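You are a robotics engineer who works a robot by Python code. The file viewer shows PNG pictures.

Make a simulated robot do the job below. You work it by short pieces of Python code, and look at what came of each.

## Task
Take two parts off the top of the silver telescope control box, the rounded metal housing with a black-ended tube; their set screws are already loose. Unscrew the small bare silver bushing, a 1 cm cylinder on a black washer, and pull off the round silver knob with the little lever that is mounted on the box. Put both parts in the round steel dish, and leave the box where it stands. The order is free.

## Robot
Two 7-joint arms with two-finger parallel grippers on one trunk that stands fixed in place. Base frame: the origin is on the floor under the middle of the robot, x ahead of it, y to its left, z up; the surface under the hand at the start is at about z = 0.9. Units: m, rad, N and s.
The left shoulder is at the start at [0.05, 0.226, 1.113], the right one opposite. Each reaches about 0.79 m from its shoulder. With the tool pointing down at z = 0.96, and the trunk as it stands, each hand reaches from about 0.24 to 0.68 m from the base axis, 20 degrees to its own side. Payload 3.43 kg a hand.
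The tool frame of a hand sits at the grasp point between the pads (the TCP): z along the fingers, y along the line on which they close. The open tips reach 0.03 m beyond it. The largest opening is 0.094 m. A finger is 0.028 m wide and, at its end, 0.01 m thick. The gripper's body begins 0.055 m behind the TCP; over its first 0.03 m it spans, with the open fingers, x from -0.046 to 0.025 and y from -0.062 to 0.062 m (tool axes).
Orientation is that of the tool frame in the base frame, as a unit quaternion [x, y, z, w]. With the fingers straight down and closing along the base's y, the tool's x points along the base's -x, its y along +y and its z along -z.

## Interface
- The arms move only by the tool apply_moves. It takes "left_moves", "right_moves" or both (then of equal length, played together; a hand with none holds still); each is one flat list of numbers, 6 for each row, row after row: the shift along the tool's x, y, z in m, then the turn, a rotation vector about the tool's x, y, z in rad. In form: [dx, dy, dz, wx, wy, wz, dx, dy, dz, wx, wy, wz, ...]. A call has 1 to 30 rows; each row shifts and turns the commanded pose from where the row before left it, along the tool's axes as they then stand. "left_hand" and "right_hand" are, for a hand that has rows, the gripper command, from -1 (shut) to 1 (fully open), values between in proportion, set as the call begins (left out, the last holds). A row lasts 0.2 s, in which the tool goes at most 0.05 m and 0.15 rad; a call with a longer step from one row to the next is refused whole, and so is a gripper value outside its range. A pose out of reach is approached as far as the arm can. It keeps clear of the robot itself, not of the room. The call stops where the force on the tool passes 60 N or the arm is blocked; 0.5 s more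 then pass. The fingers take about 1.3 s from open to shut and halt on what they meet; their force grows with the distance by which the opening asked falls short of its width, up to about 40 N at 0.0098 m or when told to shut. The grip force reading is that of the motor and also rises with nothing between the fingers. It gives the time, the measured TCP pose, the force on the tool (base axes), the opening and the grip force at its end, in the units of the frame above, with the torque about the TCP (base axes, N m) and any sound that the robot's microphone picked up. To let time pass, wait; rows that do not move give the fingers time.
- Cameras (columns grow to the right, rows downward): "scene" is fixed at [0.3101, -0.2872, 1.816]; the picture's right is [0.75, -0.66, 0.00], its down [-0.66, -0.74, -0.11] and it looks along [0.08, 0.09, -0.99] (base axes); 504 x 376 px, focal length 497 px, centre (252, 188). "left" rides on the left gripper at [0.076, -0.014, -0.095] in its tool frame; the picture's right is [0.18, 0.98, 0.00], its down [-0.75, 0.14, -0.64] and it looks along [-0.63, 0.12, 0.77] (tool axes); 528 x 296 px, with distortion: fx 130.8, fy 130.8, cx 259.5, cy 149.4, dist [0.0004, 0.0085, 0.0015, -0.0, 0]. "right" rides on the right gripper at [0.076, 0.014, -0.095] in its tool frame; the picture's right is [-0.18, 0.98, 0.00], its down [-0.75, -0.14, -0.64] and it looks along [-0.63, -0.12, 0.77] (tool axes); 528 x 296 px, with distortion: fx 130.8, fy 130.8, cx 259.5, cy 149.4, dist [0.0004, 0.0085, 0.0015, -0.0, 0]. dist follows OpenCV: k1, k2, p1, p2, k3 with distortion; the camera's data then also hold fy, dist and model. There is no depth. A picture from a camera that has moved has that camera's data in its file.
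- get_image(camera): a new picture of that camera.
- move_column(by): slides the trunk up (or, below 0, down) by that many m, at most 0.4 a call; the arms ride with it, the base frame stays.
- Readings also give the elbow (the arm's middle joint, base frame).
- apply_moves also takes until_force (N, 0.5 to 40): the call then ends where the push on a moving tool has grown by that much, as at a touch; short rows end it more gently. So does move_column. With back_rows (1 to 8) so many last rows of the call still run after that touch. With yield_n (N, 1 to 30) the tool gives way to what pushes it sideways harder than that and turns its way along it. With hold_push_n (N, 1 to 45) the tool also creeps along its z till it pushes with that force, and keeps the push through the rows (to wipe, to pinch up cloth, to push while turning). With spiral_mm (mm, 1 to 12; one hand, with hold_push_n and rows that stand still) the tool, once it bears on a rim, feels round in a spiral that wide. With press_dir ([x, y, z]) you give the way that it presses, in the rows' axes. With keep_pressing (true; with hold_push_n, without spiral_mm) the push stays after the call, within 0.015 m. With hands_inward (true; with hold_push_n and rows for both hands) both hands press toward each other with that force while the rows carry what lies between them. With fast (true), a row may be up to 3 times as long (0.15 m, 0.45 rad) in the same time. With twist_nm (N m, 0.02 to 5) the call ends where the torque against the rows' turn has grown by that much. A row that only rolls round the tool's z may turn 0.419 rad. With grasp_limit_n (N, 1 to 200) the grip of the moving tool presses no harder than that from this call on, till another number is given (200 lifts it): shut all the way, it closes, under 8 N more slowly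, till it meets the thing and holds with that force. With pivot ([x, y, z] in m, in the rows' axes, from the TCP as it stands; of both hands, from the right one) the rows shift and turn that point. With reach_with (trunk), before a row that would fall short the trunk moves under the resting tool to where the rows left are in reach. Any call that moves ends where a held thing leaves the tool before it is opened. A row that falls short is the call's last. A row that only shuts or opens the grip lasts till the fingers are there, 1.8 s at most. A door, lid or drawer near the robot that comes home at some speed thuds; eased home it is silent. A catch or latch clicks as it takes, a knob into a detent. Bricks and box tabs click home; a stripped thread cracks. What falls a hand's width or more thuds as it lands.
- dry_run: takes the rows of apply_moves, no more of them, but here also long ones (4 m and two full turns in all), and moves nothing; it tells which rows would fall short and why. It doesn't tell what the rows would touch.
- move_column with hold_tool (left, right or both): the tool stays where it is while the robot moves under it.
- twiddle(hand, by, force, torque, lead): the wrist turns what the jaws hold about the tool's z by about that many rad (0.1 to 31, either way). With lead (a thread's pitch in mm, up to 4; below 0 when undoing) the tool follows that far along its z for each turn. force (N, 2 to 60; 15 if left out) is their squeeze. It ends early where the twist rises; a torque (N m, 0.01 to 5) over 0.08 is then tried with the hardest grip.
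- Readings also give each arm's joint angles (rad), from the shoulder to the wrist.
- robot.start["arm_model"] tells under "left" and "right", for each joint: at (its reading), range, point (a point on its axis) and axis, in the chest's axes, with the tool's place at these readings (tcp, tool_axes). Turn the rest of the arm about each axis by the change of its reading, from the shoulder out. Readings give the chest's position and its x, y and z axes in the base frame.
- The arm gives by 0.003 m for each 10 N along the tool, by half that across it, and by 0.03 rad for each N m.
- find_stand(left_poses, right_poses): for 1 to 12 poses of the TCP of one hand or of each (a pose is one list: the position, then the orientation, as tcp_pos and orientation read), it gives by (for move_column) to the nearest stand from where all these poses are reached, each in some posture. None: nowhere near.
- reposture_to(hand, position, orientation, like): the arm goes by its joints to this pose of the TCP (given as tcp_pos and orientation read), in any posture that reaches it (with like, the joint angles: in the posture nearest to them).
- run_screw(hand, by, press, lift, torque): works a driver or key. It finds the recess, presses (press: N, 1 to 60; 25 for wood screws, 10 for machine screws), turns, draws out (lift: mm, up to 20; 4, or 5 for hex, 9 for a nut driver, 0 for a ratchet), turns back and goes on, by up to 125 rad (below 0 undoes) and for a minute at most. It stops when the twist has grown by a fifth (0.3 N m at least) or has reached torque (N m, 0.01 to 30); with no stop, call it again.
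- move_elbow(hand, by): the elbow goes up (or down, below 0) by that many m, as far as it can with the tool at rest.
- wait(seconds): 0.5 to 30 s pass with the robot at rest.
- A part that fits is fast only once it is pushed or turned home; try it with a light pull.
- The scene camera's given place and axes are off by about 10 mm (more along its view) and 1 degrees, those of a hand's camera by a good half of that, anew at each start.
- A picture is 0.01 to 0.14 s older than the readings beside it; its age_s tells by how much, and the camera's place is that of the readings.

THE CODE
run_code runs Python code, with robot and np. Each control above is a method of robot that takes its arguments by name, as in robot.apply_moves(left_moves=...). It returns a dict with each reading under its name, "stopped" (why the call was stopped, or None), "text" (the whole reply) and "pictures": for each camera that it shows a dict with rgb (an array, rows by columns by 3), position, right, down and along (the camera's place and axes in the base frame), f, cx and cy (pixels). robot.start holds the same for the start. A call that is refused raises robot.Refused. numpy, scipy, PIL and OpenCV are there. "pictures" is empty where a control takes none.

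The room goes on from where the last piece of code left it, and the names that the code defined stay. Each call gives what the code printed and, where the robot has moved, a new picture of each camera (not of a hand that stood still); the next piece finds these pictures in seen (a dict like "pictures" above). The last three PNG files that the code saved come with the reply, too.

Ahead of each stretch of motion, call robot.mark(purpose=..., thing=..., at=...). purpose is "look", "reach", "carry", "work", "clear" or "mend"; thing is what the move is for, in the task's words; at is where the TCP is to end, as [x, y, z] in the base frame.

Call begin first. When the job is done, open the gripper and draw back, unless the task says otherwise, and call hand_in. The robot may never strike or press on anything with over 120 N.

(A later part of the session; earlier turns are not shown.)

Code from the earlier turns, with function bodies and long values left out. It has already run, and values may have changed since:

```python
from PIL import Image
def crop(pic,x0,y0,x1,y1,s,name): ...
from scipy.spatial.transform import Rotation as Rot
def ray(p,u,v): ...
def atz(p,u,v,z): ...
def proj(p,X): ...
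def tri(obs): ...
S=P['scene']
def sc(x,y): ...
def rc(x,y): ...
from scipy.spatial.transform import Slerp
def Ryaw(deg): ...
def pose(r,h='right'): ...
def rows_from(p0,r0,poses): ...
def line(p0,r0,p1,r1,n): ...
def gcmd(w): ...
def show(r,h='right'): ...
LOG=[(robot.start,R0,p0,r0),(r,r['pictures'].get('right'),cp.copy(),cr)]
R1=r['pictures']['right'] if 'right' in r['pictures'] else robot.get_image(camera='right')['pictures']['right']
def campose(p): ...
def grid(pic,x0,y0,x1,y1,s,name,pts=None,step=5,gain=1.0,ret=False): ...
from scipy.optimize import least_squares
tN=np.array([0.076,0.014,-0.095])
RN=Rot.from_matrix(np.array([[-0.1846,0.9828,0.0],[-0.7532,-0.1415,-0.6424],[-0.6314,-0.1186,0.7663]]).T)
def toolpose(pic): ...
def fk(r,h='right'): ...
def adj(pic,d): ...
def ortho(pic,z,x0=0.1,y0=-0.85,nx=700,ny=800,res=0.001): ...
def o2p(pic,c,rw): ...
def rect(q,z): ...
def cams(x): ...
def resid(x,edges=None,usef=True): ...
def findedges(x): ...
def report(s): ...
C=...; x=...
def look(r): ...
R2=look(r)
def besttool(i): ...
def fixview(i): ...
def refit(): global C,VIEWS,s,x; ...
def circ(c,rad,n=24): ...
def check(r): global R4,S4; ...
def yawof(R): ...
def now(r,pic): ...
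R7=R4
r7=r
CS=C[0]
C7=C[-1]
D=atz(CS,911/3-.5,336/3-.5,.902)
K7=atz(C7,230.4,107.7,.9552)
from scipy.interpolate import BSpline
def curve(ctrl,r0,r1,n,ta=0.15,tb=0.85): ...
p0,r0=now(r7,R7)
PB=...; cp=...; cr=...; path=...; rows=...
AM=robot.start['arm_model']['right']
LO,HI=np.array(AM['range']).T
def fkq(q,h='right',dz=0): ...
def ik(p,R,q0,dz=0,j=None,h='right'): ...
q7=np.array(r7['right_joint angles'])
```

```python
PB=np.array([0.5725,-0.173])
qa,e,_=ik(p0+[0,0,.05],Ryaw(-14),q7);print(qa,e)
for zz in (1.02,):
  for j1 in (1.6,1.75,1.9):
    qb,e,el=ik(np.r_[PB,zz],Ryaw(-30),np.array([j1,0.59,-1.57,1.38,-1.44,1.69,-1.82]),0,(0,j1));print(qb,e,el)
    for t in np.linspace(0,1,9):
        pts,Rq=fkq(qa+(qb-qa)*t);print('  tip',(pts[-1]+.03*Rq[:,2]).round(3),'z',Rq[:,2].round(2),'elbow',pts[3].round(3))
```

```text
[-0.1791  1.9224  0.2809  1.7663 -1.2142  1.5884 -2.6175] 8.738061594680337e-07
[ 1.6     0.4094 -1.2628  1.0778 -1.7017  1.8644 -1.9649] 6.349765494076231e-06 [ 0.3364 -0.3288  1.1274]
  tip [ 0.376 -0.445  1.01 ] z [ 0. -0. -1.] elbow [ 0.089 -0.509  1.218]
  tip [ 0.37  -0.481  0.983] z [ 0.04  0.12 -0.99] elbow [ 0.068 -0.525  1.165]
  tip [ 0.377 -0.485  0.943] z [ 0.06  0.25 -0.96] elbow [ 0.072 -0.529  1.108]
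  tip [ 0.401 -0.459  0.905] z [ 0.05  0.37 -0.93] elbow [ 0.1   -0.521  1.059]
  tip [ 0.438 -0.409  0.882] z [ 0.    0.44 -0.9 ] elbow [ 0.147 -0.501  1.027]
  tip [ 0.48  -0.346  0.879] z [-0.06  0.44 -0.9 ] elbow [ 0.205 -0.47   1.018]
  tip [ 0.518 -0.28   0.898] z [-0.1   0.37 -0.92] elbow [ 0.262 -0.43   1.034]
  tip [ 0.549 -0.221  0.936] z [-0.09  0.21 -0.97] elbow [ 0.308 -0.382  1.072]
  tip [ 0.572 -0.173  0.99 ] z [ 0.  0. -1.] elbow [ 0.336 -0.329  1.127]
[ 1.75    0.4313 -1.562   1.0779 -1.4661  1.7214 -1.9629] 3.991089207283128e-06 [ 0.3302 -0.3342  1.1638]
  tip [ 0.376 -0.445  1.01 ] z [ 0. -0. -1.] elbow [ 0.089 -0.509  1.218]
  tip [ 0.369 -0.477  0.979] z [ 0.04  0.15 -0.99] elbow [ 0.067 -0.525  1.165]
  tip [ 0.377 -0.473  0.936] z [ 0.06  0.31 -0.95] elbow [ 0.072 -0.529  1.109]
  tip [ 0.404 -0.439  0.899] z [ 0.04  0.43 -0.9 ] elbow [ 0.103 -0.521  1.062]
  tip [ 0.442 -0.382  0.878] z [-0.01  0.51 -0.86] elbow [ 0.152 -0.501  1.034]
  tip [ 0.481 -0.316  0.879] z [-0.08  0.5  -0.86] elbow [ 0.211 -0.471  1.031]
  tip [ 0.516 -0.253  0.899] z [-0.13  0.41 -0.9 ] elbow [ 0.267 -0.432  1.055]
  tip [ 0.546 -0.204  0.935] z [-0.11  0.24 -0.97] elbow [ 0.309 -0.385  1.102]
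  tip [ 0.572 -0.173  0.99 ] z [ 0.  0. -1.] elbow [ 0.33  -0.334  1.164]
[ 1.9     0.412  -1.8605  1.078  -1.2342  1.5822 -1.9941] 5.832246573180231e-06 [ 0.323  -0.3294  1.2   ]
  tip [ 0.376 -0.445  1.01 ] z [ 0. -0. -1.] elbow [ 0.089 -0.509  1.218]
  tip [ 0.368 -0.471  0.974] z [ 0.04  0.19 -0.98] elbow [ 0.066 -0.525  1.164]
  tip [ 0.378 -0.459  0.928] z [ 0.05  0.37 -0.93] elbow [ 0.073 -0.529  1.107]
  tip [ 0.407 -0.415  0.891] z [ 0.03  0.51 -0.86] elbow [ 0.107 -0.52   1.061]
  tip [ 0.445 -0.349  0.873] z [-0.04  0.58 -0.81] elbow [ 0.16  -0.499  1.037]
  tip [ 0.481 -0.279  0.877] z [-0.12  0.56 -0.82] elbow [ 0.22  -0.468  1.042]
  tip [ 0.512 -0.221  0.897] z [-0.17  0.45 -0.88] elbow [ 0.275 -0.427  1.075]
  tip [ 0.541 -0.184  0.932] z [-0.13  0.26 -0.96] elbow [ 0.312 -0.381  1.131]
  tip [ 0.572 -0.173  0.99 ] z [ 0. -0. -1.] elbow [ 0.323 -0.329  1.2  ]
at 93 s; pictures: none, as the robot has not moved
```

```python
def Rlean(yaw,tilt): return Ryaw(yaw)*Rot.from_euler('y',-tilt,degrees=True)
print(Rlean(15,15).apply([0,0,1]))
TIP=np.array([0,0,.03])
def tippath(ctrl,r0,r1,n,**k): return [(p-R.apply(TIP),R) for p,R in curve(ctrl,r0,r1,n,**k)]
t0=p0+r0.apply(TIP)
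for PBx in ([0.5725,-0.173],[0.528,-0.165]):
  for yw in (0,15):
    for tl in (10,14,18):
        PB=np.array(PBx);cr=Rlean(yw,tl)
        path=tippath([t0,t0+[0,0,.02],t0+[0,0,.045],np.r_[PB,1.0],np.r_[PB,0.955],np.r_[PB,0.92]],r0,cr,20,ta=.2,tb=.75)
        rows=rows_from(p0,r0,path+[(path[-1][0]-[0,0,.016],cr)])
        print(PBx,yw,tl,robot.dry_run(right_moves=rows)['text'][:150],ik(path[-1][0]-[0,0,.016],cr,np.array([-1.1,2.5,1.1,1.4,-1.3,1.5,-2.5]))[:2])
```

```text
[ 0.25    0.067  -0.9659]
[0.5725, -0.173] 0 10 right hand would fall short: row 14, 15, 18, 21 (row 14: joint 1, 2 at its end (1 is at the shoulder); short by 0.004 m and 0.0 rad; another posture o (array([-1.1519,  2.5656,  0.975 ,  1.5155, -1.3216,  1.0888, -2.3189]), np.float64(0.027266399643470884))
[0.5725, -0.173] 0 14 right hand would fall short: row 15, 18, 20 (row 15: joint 1, 2 at its end (1 is at the shoulder); short by 0.008 m and 0.0 rad; another posture of th (array([-1.1519,  2.5656,  0.9716,  1.5503, -1.3961,  1.0465, -2.2555]), np.float64(0.018813395492951555))
[0.5725, -0.173] 0 18 right hand would fall short: row 18, 20, 21 (row 18: joint 1, 2 at its end (1 is at the shoulder); short by 0.008 m and 0.0 rad; another posture of th (array([-1.1519,  2.5656,  0.9656,  1.5882, -1.4802,  1.0061, -2.1816]), np.float64(0.011085638244051165))
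[0.5725, -0.173] 15 10 right hand would fall short: row 15, 18, 21 (row 15: joint 1, 2 at its end (1 is at the shoulder); short by 0.016 m and 0.0 rad; another posture of th (array([-1.1519,  2.5656,  0.9624,  1.4936, -1.2687,  1.0621, -2.6215]), np.float64(0.022915722675099535))
[0.5725, -0.173] 15 14 right hand would fall short: row 18, 20, 21 (row 18: joint 1, 2 at its end (1 is at the shoulder); short by 0.013 m and 0.0 rad; another posture of th (array([-1.1519,  2.5656,  0.9539,  1.5192, -1.3205,  1.0046, -2.5765]), np.float64(0.012450514609140503))
[0.5725, -0.173] 15 18 right hand would fall short: row 21 (row 21: joint 1, 2 at its end (1 is at the shoulder); short by 0.005 m and 0.0 rad; another posture of the arm re (array([-1.1519,  2.5656,  0.9429,  1.5479, -1.3823,  0.9454, -2.5207]), np.float64(0.0025454076910093075))
[0.528, -0.165] 0 10 right hand would fall short: row 21 (row 21: joint 1, 2 at its end (1 is at the shoulder); short by 0.016 m and 0.0 rad; another posture of the arm re (array([-1.1519,  2.5656,  1.0035,  1.6305, -1.3739,  1.1269, -2.1895]), np.float64(0.00523987641767023))
[0.528, -0.165] 0 14 every row is in reach (array([-1.1519,  2.5563,  1.0048,  1.6809, -1.4639,  1.0926, -2.114 ]), np.float64(4.925320643374979e-06))
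[0.528, -0.165] 0 18 every row is in reach (array([-1.1515,  2.5276,  1.0092,  1.7496, -1.5716,  1.0634, -2.0304]), np.float64(6.276699088016823e-06))
[0.528, -0.165] 15 10 every row is in reach (array([-1.1519,  2.5656,  0.9911,  1.6082, -1.3267,  1.0958, -2.4904]), np.float64(6.53915519323672e-05))
[0.528, -0.165] 15 14 every row is in reach (array([-1.1516,  2.5224,  1.0016,  1.6805, -1.4199,  1.0468, -2.4235]), np.float64(3.5231760330317707e-06))
[0.528, -0.165] 15 18 every row is in reach (array([-1.1519,  2.4821,  1.0062,  1.7491, -1.5184,  0.9999, -2.3529]), np.float64(4.7243655390556395e-06))
at 93 s; pictures: scene
```

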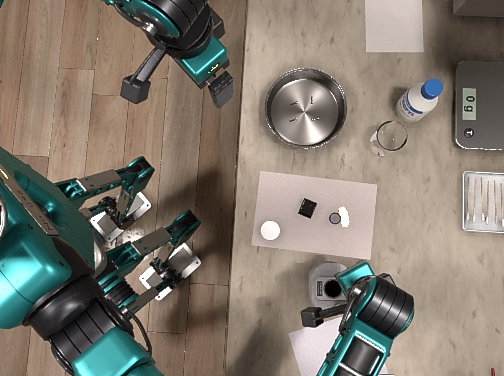

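```python
PB=np.array([0.5175,-0.178]);cr=Rlean(15,14)
path=tippath([t0,t0+[0,0,.022],t0+[0,0,.05],np.r_[PB,1.0],np.r_[PB,0.948]],r0,cr,17,ta=.2,tb=.9)
cp=path[-1][0]
rows=rows_from(p0,r0,path);a=np.reshape(rows,(-1,6));print(np.linalg.norm(a[:,:3],axis=1),np.linalg.norm(a[:,3:],axis=1))
d=robot.dry_run(right_moves=rows+rows_from(cp,cr,line(cp,cr,cp-[0,0,.045],cr,6)))['text'];print(d)
if 'every row' in d:
    robot.mark(purpose='carry',thing='small silver bushing',at=list(map(float,cp-[0,0,.042])))
    r=robot.apply_moves(right_moves=rows);show(r)
    R8=robot.get_image(camera='right')['pictures']['right'];r8=r
    tp,tr=now(r,R8);print('tip',tp+tr.apply(TIP))
    C8=adj(R8,x[:6])
    grid(R8,170,50,370,200,7,'a.png',pts=proj(C8,np.vstack([circ(np.r_[PB,.902],.0045,8),[D],circ([D[0],D[1],.94],.074,96)])),step=10,gain=.8)
    S8=robot.get_image(camera='scene')['pictures']['scene']
    Image.fromarray(np.hstack([grid(p,295,250,390,330,8,'',ret=True) for p in (S,S8)])).save('b.png')
```

```text
[0.0064 0.0084 0.0101 0.0112 0.0154 0.024  0.0294 0.0334 0.0362 0.0369
 0.0338 0.0298 0.0253 0.0205 0.016  0.0122 0.009 ] [0.     0.     0.     0.     0.0045 0.0311 0.0589 0.0806 0.0924 0.0926
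 0.0818 0.0626 0.0391 0.0159 0.0008 0.     0.    ]
every row is in reach
t 97.2
stopped None
right_tcp_pos [0.5116, -0.1795, 0.9776]
right_orientation [-0.127, 0.985, 0.015, 0.12]
right_wrist_force [0.3, 0.7, -0.2]
right_torque [0.0, 0.01, 0.02]
right_grip_width 0.0087
right_grasp_force 27.1
right_joint angles [-0.92, 2.553, 0.819, 1.714, -1.213, 0.995, -2.506]
chest position [0.0004, 0.0003, 1.1132]
tip [ 0.5187 -0.1777  0.9481]
at 97 s; pictures: scene, right, a.png, b.png
```

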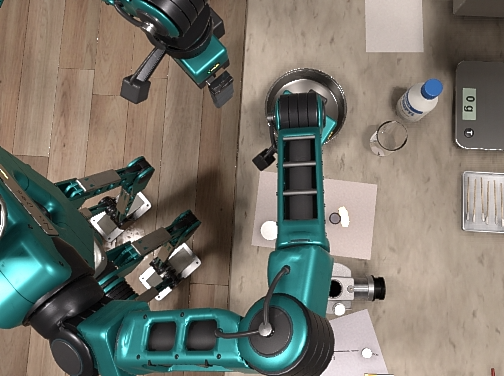

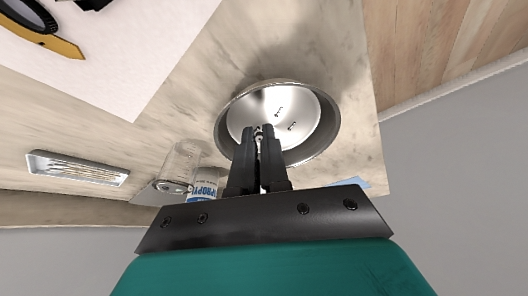

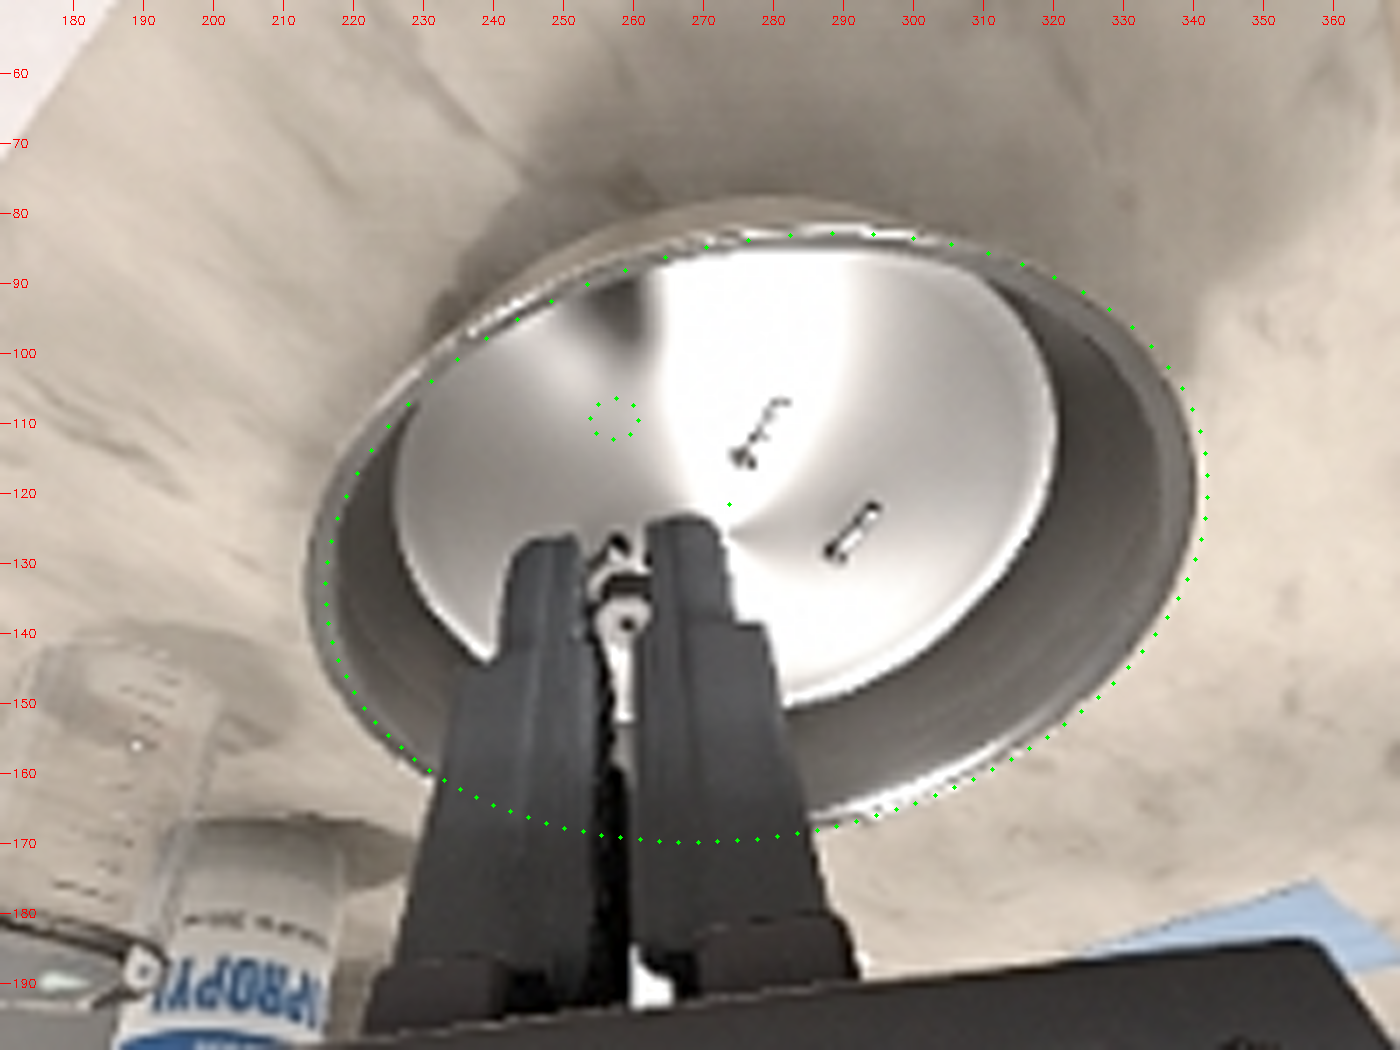

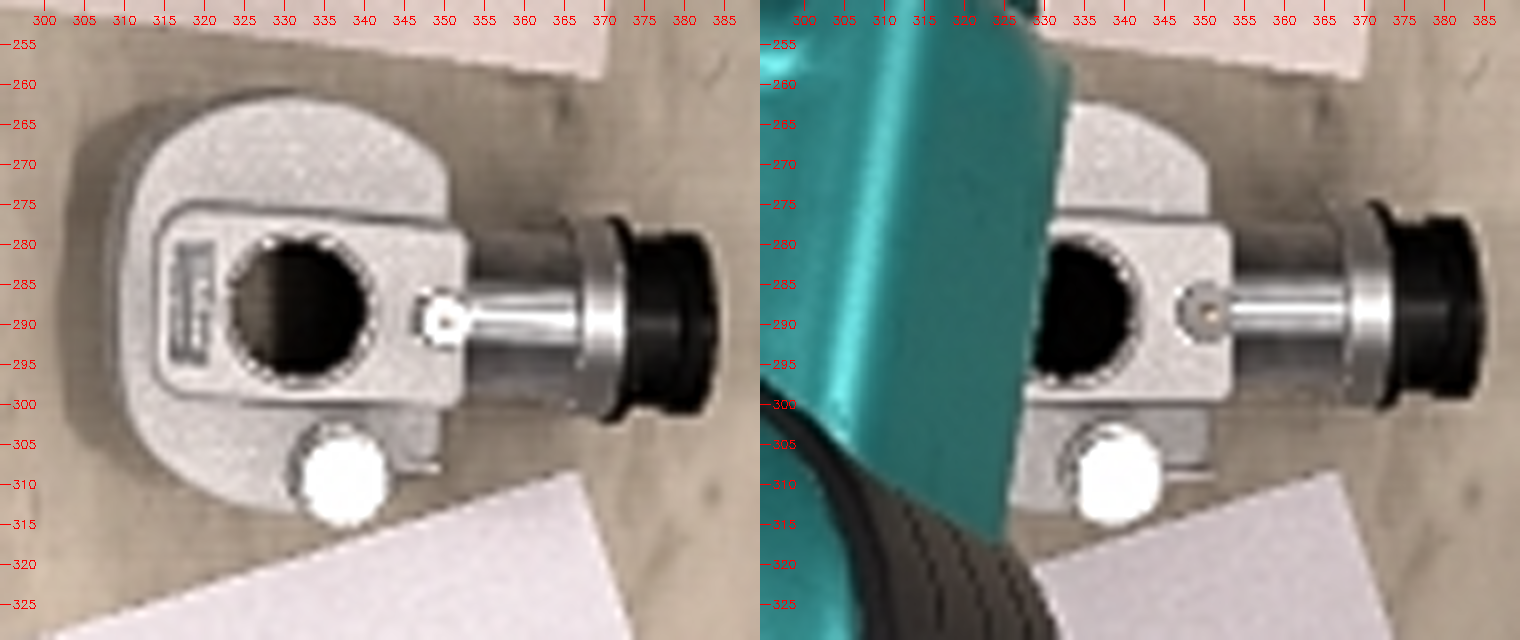

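```python
DD=tri([(CS,303.8,111.4),(C8,273.3,126.2)]);print(DD)
print(tri([(CS,295.7,118.2),(C8,275.6,115.0)]),tri([(CS,296.5,101.8),(C8,288.5,128.7)]))
print(tri([(C7,491.5,127),(C8,273.3,126.2)]))
p0,r0=now(r8,R8)
zt=DD[0][2]+0.002
cp=np.r_[0.5170,-0.179,zt]-cr.apply(TIP)
path=line(p0,r0,cp+[0,0,.007],cr,6)+[(cp+[0,0,.007-.0018*k],cr) for k in range(1,6)]
r=robot.apply_moves(right_moves=rows_from(p0,r0,path),until_force=2.5);show(r)
R9=robot.get_image(camera='right')['pictures']['right'];r9=r
tp,tr=now(r,R9);print('tip',tp+tr.apply(TIP))
grid(R9,200,85,330,185,10,'a.png',step=10,gain=.8)
```

```text
(array([ 0.5355, -0.1553,  0.9136]), [4.024053576148233e-06, 4.0240535761527915e-06])
(array([ 0.5153, -0.1555,  0.9151]), [0.0004014062317407344, 0.00040140623174061534]) (array([ 0.5372, -0.1334,  0.9159]), [0.0004920254810014186, 0.0004920254810014012])
(array([ 0.5366, -0.1547,  0.9115]), [0.000629077967931304, 0.0006290779679312477])
t 100.1
stopped stopped in row 11 (right hand): the force on the tool changed by as much as was asked; the commanded pose now lies on the row's line, as far along as the tool got
right_tcp_pos [0.5097, -0.1818, 0.9471]
right_orientation [-0.132, 0.984, 0.016, 0.12]
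right_wrist_force [0.3, 0.1, 0.1]
right_torque [-0.01, -0.04, 0.0]
right_grip_width 0.0087
right_grasp_force 27.1
right_joint angles [-0.965, 2.557, 0.782, 1.733, -1.264, 0.923, -2.482]
chest position [0.0004, 0.0003, 1.1131]
tip [ 0.5167 -0.1796  0.9174]
at 100 s; pictures: scene, right, a.png
```

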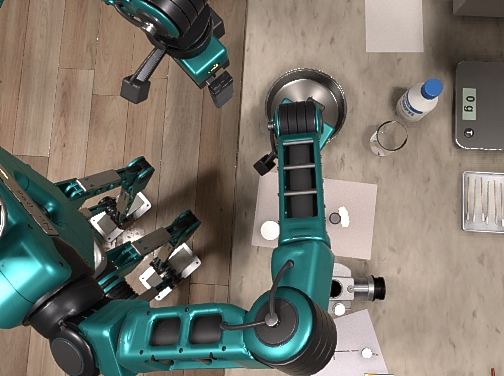

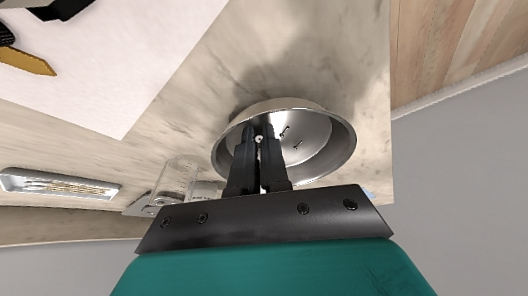

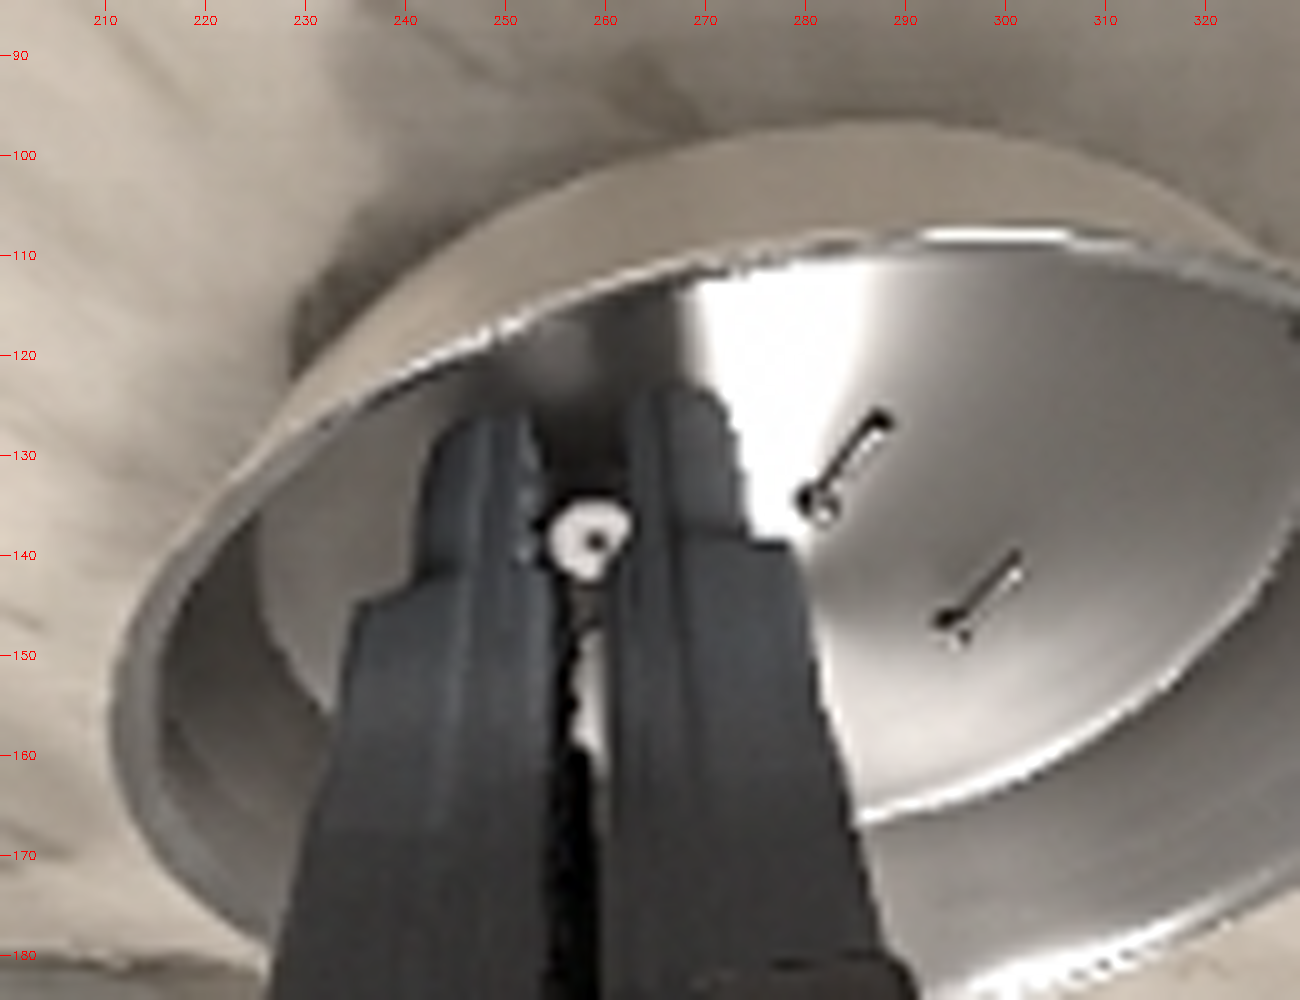

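```python
def ortho2(pic,z,c,half=0.05,res=0.0002):
    n=int(2*half/res);im=ortho(pic,z,c[0]-half,c[1]-half,n,n,res)[::-1].copy()
    for k in range(0,n,50): im[k,::5]=(255,0,0);im[::5,k]=(255,0,0)
    return im
Image.fromarray(np.hstack([grid(R1,232,45,267,70,20,'',ret=True),grid(R2,205,120,240,145,20,'',ret=True)])).save('a.png')
Image.fromarray(np.vstack([np.hstack([ortho2(c,z,(.35,-.44)) for c in (C[2],C[3],C[4])]) for z in (.9505,.9552)])).save('b.png')
S8c=adj(S8,x[6:12])
print('knob old',atz(CS,337.6,309.6,.9552),'new',atz(S8c,339.0,309.9,.9552),K7)
print('lever',tri([(S8c,351.0,308.4),(C7,229.4,124.2)]))
Image.fromarray(np.hstack([grid(R2,242,135,272,162,24,'',ret=True),grid(R7,157,98,187,125,24,'',ret=True,gain=1.5)])).save('c.png')
```

```text
knob old [ 0.3363 -0.4559  0.9552] new [ 0.3377 -0.4578  0.9552] [ 0.3382 -0.4586  0.9552]
lever (array([ 0.3547, -0.4706,  0.9518]), [0.0004379391461660952, 0.0004379391461661912])
at 100 s; pictures: a.png, b.png, c.png
```

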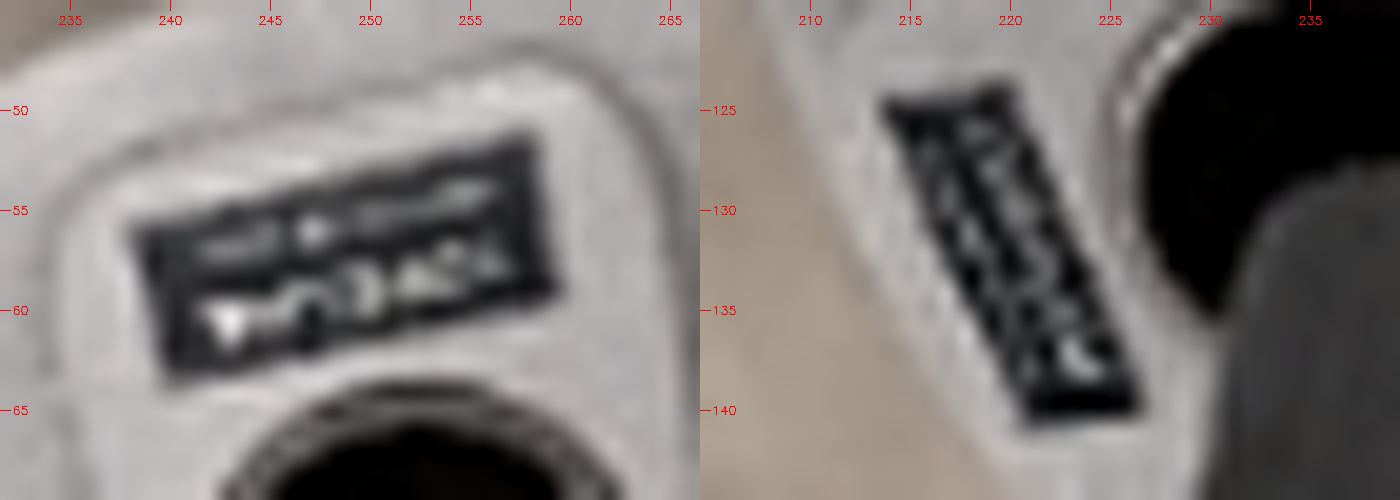

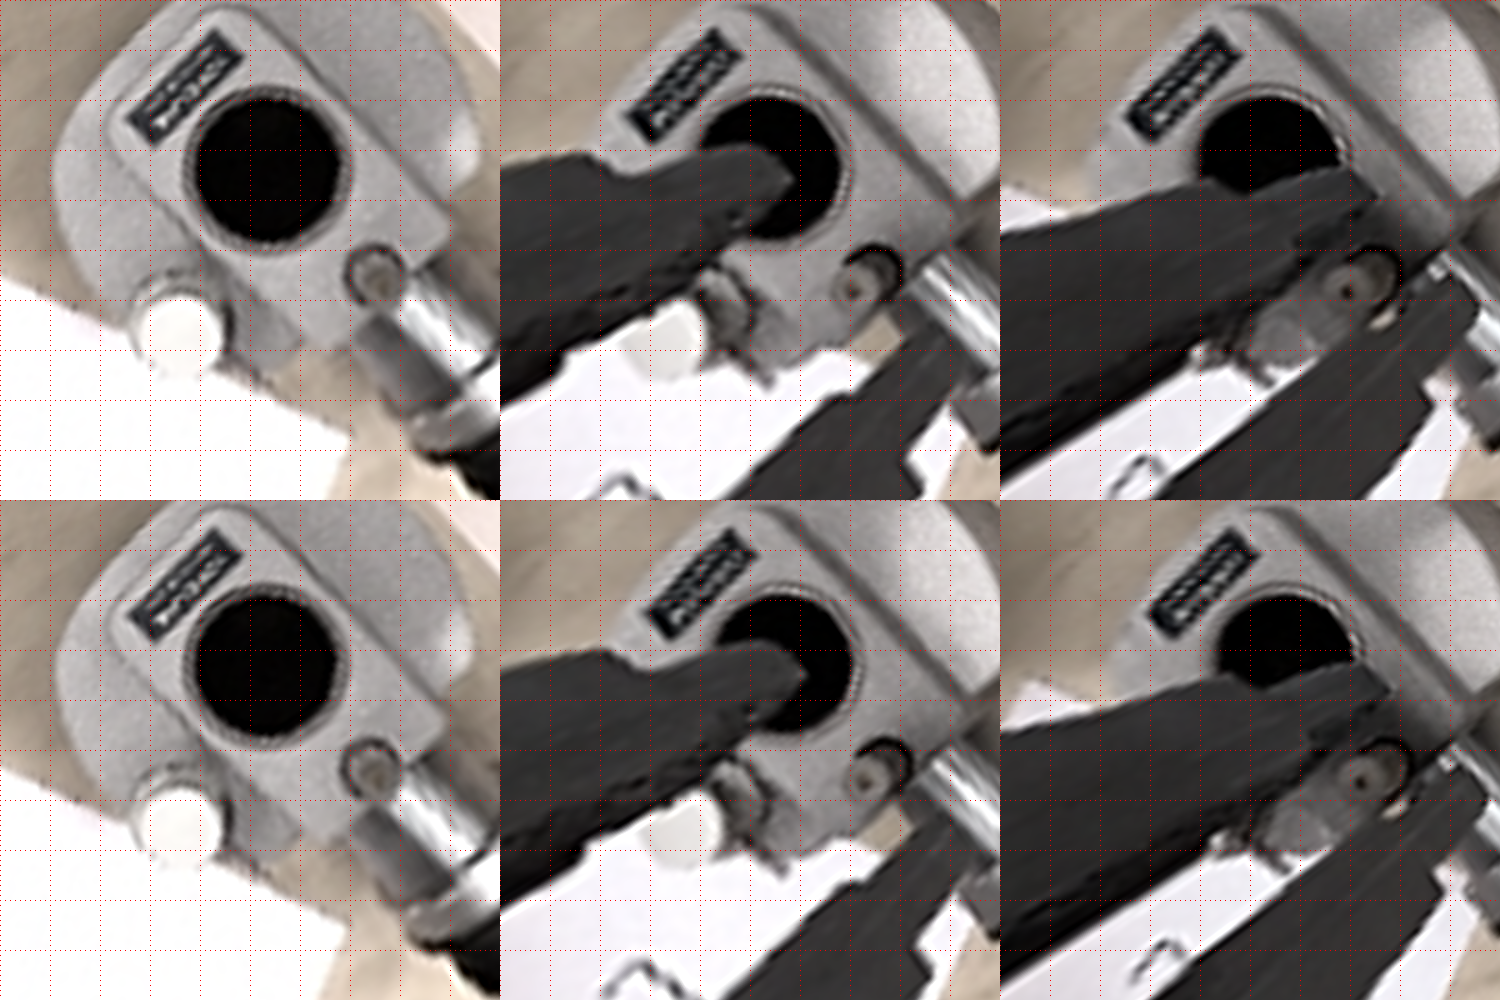

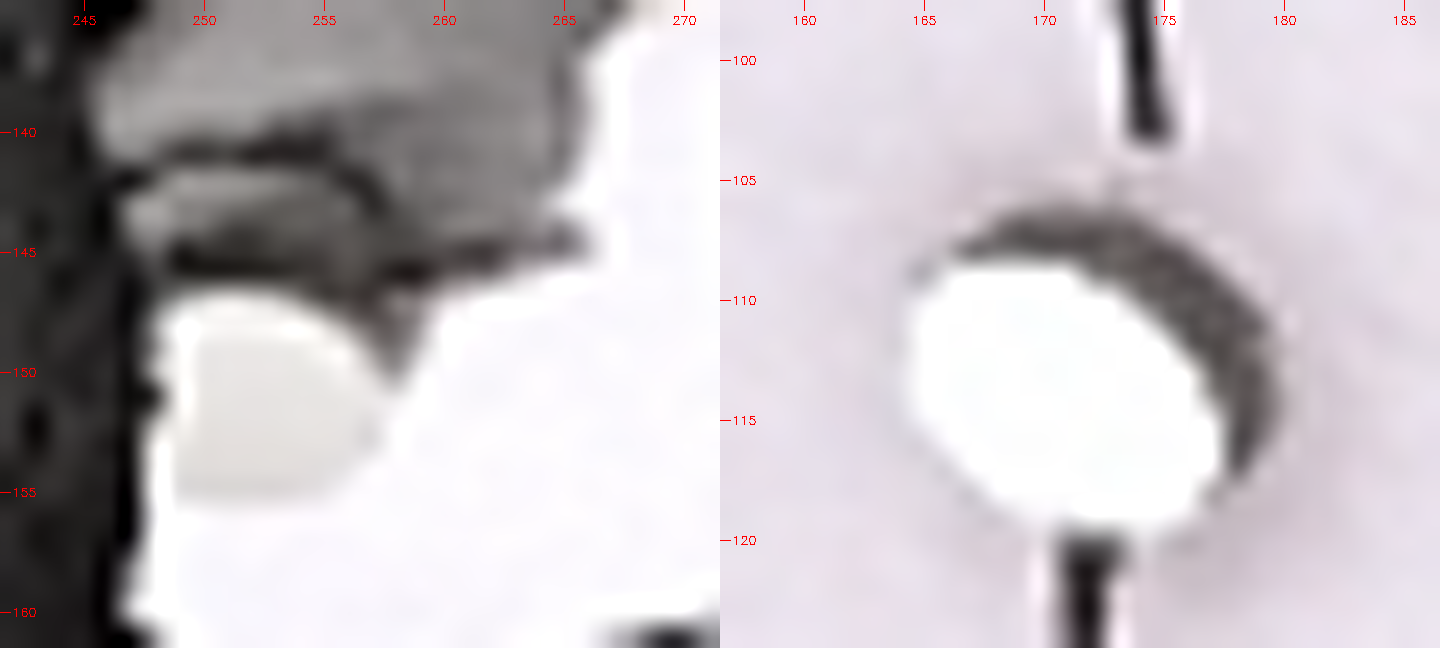

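```python
p0,r0=now(r9,R9)
p1=p0+[0,0,.025]
robot.mark(purpose='clear',thing='small silver bushing',at=list(map(float,p1)))
r=robot.apply_moves(right_moves=[0.]*12+rows_from(p0,r0,line(p0,r0,p1,r0,3)),right_hand=gcmd(0.015));show(r)
R10=robot.get_image(camera='right')['pictures']['right']
grid(R10,200,75,330,175,8,'a.png',step=10,gain=.8)
p0,r0=now(r,R10);t0=p0+r0.apply(TIP)
KN=np.array([0.3379,-0.4582]);cr=Ryaw(-42)
path=tippath([t0,t0+[0,0,.05],np.r_[KN,1.012],np.r_[KN,0.971]],r0,cr,16,ta=.1,tb=.9)
cp=path[-1][0]
rows=rows_from(p0,r0,path);a=np.reshape(rows,(-1,6));print(np.linalg.norm(a[:,:3],axis=1),np.linalg.norm(a[:,3:],axis=1))
if np.linalg.norm(a[:,3:],axis=1).max()>.148 or np.linalg.norm(a[:,:3],axis=1).max()>.049:
    path=tippath([t0,t0+[0,0,.05],np.r_[KN,1.012],np.r_[KN,0.971]],r0,cr,18,ta=.05,tb=.95);rows=rows_from(p0,r0,path)
print(np.array([p+R.apply(TIP) for p,R in path]))
d=robot.dry_run(right_moves=rows+[0,0,.02,0,0,0])['text'];print(d)
if 'every row' in d:
    robot.mark(purpose='reach',thing='round silver knob with the little lever',at=[0.3379,-0.4582,0.9813])
    r=robot.apply_moves(right_moves=rows,right_hand=gcmd(0.026));show(r)
    R11=look(r);r11=r;refit()
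    grid(R11,215,90,310,165,14,'b.png',pts=proj(C[-1],np.vstack([circ(np.r_[KN,.9555],.009),circ([0.3531,-0.4246,.9508],.0148)])))
```

```text
t 101.7
stopped None
right_tcp_pos [0.51, -0.1813, 0.9732]
right_orientation [-0.132, 0.984, 0.017, 0.121]
right_wrist_force [0.7, 0.1, 0.2]
right_torque [-0.01, 0.01, 0.01]
right_grip_width 0.0147
right_grasp_force 0.0
right_joint angles [-0.935, 2.532, 0.836, 1.726, -1.239, 1.002, -2.505]
chest position [-0.0002, 0.0, 1.1117]
[0.0085 0.0118 0.0158 0.0204 0.0251 0.0294 0.033  0.0359 0.0364 0.0336
 0.0299 0.0254 0.0205 0.0154 0.011  0.0078] [0.     0.     0.0031 0.0313 0.0703 0.1093 0.1408 0.1584 0.1584 0.1408
 0.1093 0.0703 0.0313 0.0031 0.     0.    ]
[[ 0.5159 -0.1805  0.9511]
 [ 0.5136 -0.184   0.9601]
 [ 0.5087 -0.1916  0.9695]
 [ 0.5011 -0.2036  0.9781]
 [ 0.4907 -0.2197  0.9855]
 [ 0.4781 -0.2395  0.9917]
 [ 0.4633 -0.2625  0.9965]
 [ 0.4469 -0.2881  1.0001]
 [ 0.4292 -0.3157  1.0026]
 [ 0.4114 -0.3436  1.0041]
 [ 0.3947 -0.3696  1.0045]
 [ 0.3796 -0.3932  1.0036]
 [ 0.3664 -0.4137  1.0013]
 [ 0.3555 -0.4307  0.9975]
 [ 0.3471 -0.4438  0.9922]
 [ 0.3414 -0.4527  0.9853]
 [ 0.3386 -0.4572  0.9777]
 [ 0.3379 -0.4582  0.971 ]]
every row is in reach
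t 105.8
stopped None
right_tcp_pos [0.3368, -0.4593, 0.9994]
right_orientation [0.359, 0.933, 0.001, 0.001]
right_wrist_force [0.2, -0.3, -0.3]
right_torque [0.02, -0.04, 0.0]
right_grip_width 0.0258
right_grasp_force 0.1
right_joint angles [-0.108, 1.499, 0.421, 1.906, -1.534, 1.887, -2.086]
chest position [-0.0003, 0.0002, 1.1118]
tool [ 0.3379 -0.4588  0.9993] cmd [ 0.3379 -0.4582  1.001 ] rot err [-0.0021 -0.0005  0.0001] fk [ 0.3377 -0.4593  0.9991]
mount(tool) [0.0023 0.0002 0.0055] [-0.0083  0.0048  0.0008] sd [0.0003 0.0007 0.001  0.0014 0.0021 0.0024]
scene [-0.0015 -0.0087 -0.0045 -0.0095 -0.0149  0.0026]
z 0.9002114224203156 0.001169824388264563 papers [ 0.4223 -0.3109 -0.846   0.2194  0.1393  0.2651 -0.5689 -0.4265  0.1498
  0.2193] fing [-0.0002  0.001  -0.0002]
[[ 0.0001 -0.0001 -0.      0.0003 -0.0001 -0.0002]
 [-0.0002 -0.0001 -0.0001  0.0005  0.0001  0.0006]
 [ 0.0001 -0.0004  0.0001  0.0003  0.0001  0.0002]
 [-0.0006  0.     -0.0002  0.0001 -0.0002 -0.0007]
 [-0.0001  0.0004 -0.0002 -0.0005  0.0001  0.0003]
 [-0.0001  0.0003  0.0005 -0.0007 -0.0004 -0.0002]] rms 0.37193577629409397 861
[(6, 0, 0, 15), (6, 0, 1, 24), (6, 0, 2, 8), (6, 1, 0, 18), (6, 1, 1, 15), (6, 1, 2, 24), (6, 1, 3, 24)]
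at 106 s; pictures: scene, right, a.png, b.png
```

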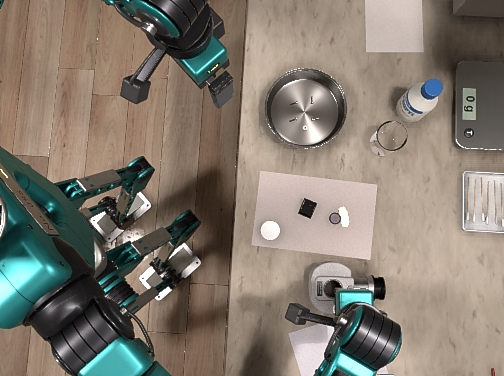

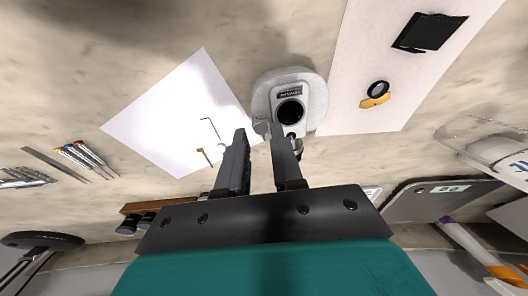

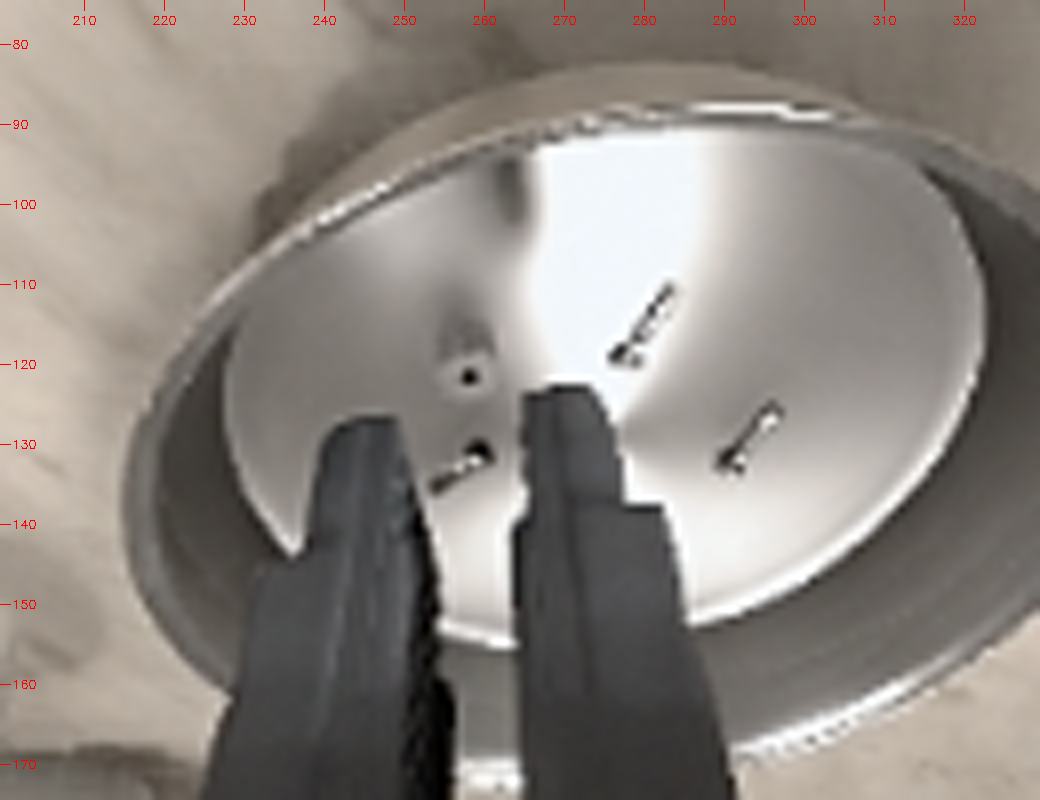

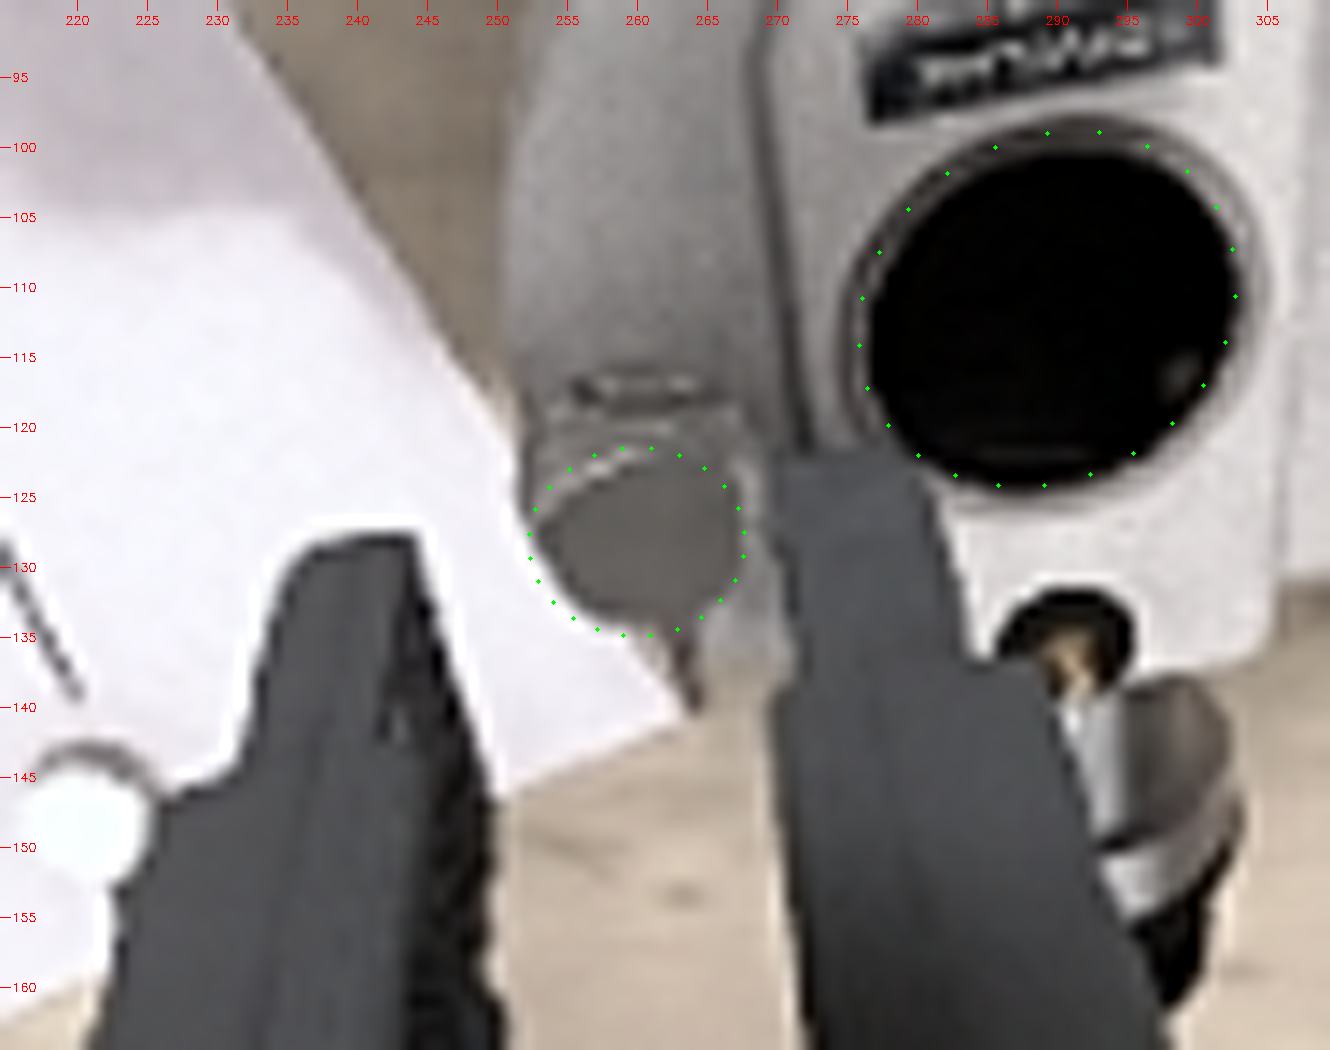

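```python
p0,r0=besttool(len(LOG)-1);print(p0)
cp=np.array([0.3379,-0.4584,0.9810])
path=line(p0,r0,cp+[0,0,.002],cr,4)+[(cp+[0,0,.001],cr),(cp,cr)]
r=robot.apply_moves(right_moves=rows_from(p0,r0,path),until_force=2.5);show(r)
R12=robot.get_image(camera='right')['pictures']['right'];r12=r
tp,tr=now(r,R12);print('tip',tp+tr.apply(TIP),(cr.inv()*tr).as_rotvec())
def camnow(r,pic):
    tp,tr=now(r,pic);q=dict(pic);q['position']=tp+tr.apply(tN);M=(tr*RN).as_matrix();q['right'],q['down'],q['along']=M[:,0],M[:,1],M[:,2];return adj(q,x[:6])
grid(R12,215,95,315,170,14,'b.png',pts=proj(camnow(r,R12),np.vstack([circ(np.r_[KN,.9555],.009),circ([0.3531,-0.4246,.9508],.0148),[tp+tr.apply([0,0,.0255])]])),gain=.8)
```

```text
[ 0.3375 -0.4591  0.9993]
t 107.8
stopped stopped in row 6 (right hand): the force on the tool changed by as much as was asked; the commanded pose now lies on the row's line, as far along as the tool got
right_tcp_pos [0.3396, -0.4576, 0.981]
right_orientation [0.359, 0.933, 0.001, -0.001]
right_wrist_force [-0.2, -0.5, 0.7]
right_torque [0.01, 0.0, 0.01]
right_grip_width 0.0258
right_grasp_force 0.1
right_joint angles [-0.173, 1.477, 0.436, 1.923, -1.567, 1.848, -2.082]
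chest position [-0.0001, 0.0009, 1.1134]
tip [ 0.3389 -0.4566  0.9509] [-0.0013  0.001   0.0011]
at 108 s; pictures: scene, right, b.png
```

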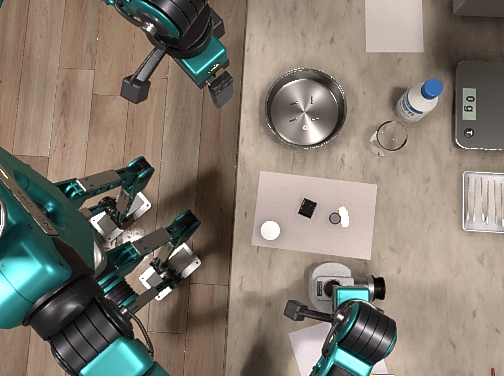

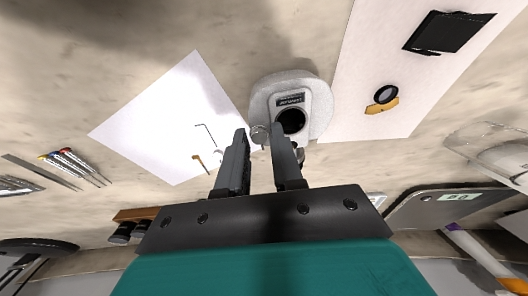

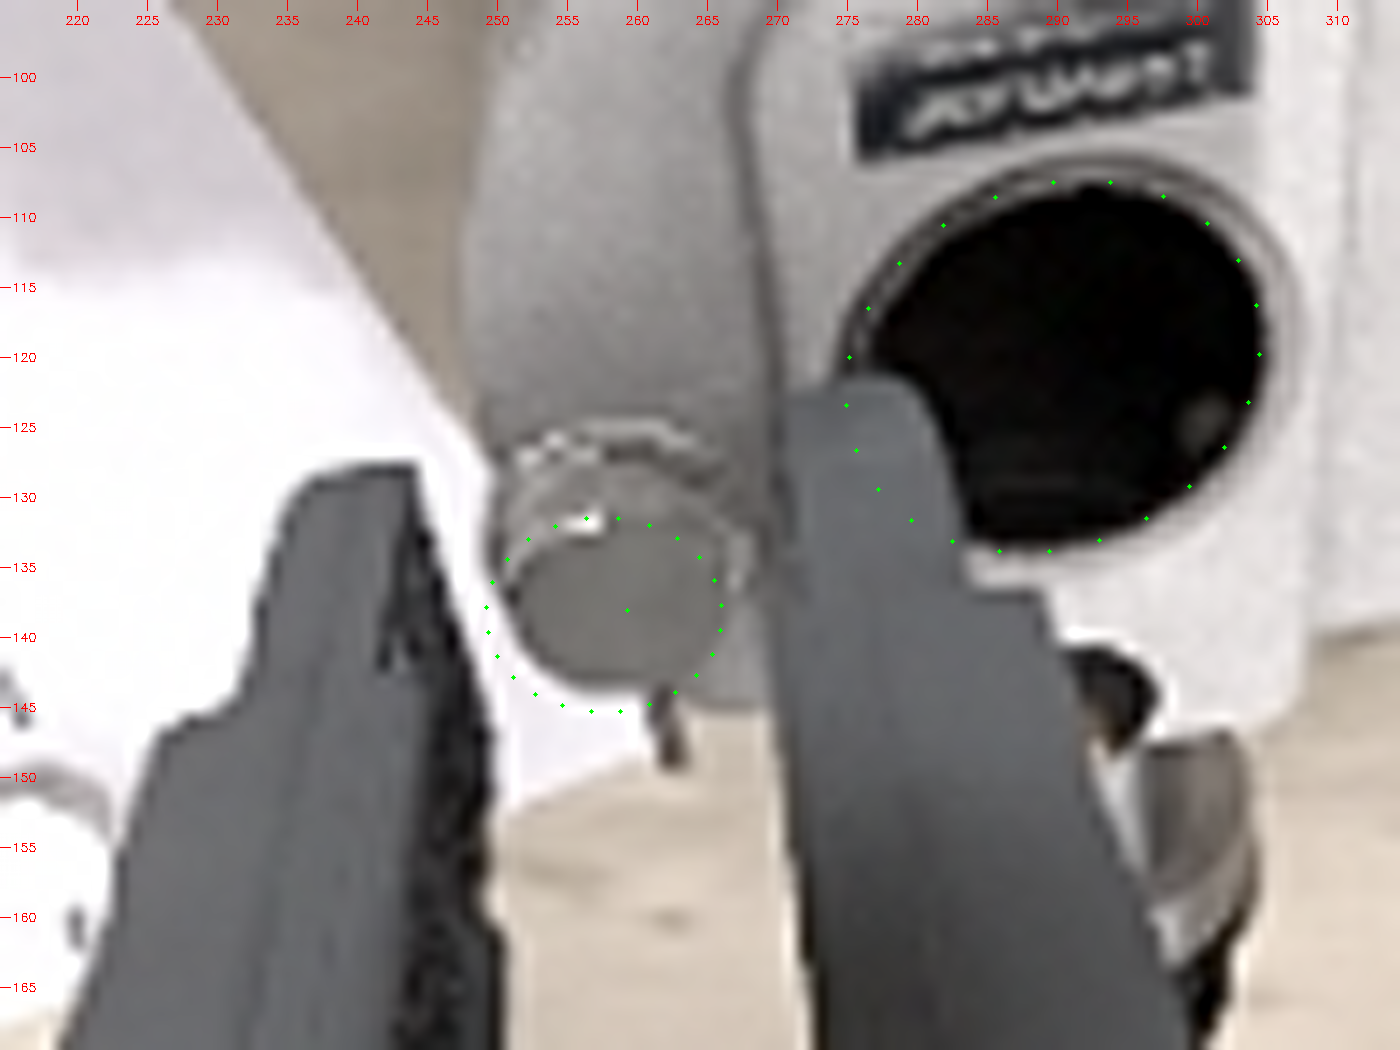

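```python
r=robot.apply_moves(right_moves=[0,-0.0003,-0.0002,0,0,0]+[0]*6*3,right_hand=-1,grasp_limit_n=25)
show(r);print(r.get('right_mean force'))
R13=robot.get_image(camera='right')['pictures']['right'];r13=r
if 0.014<r['right_grip_width']<0.021:
    robot.mark(purpose='work',thing='round silver knob with the little lever',at=[0.338,-0.4575,0.997])
    r=robot.apply_moves(right_moves=[0,0,-0.00125,0,0,0]*4+[0]*12,until_force=10)
    show(r);print(r.get('right_mean force'),r['text'].split('chest axes')[-1])
R14=robot.get_image(camera='right')['pictures']['right'];r14=r
MM=np.vstack([circ(np.r_[KN,.9555],.009),circ([0.3533,-0.4246,.9508],.0148)])
Image.fromarray(np.hstack([grid(p,235,60,340,165,8,'',pts=proj(camnow(rr,p),MM),gain=.8,ret=True) for rr,p in ((r13,R13),(r14,R14))])).save('a.png')
print(now(r13,R13)[0],now(r14,R14)[0])
```

```text
t 109.3
stopped None
right_tcp_pos [0.3395, -0.4577, 0.981]
right_orientation [0.359, 0.933, 0.001, -0.001]
right_wrist_force [0.1, 0.5, 0.1]
right_torque [0.0, 0.02, -0.02]
right_grip_width 0.016
right_grasp_force 22.3
right_joint angles [-0.171, 1.477, 0.436, 1.923, -1.567, 1.848, -2.082]
chest position [-0.0001, 0.0009, 1.1134]
[0.18, 0.47, -0.4]
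t 110.7
stopped None
right_tcp_pos [0.3398, -0.4571, 0.9863]
right_orientation [0.359, 0.933, 0.001, -0.001]
right_wrist_force [0.0, -0.1, -0.4]
right_torque [0.01, 0.03, -0.03]
right_grip_width 0.016
right_grasp_force 22.6
right_joint angles [-0.166, 1.485, 0.438, 1.922, -1.557, 1.854, -2.08]
chest position [-0.0001, 0.0009, 1.1134]
[-0.16, -0.03, 0.08] : [[1.0, 0.0, 0.0], [0.0, 1.0, 0.0], [0.0, 0.0, 1.0]]
heard: pop
[ 0.3389 -0.4567  0.9811] [ 0.3386 -0.4567  0.9859]
at 111 s; pictures: scene, right, a.png
```

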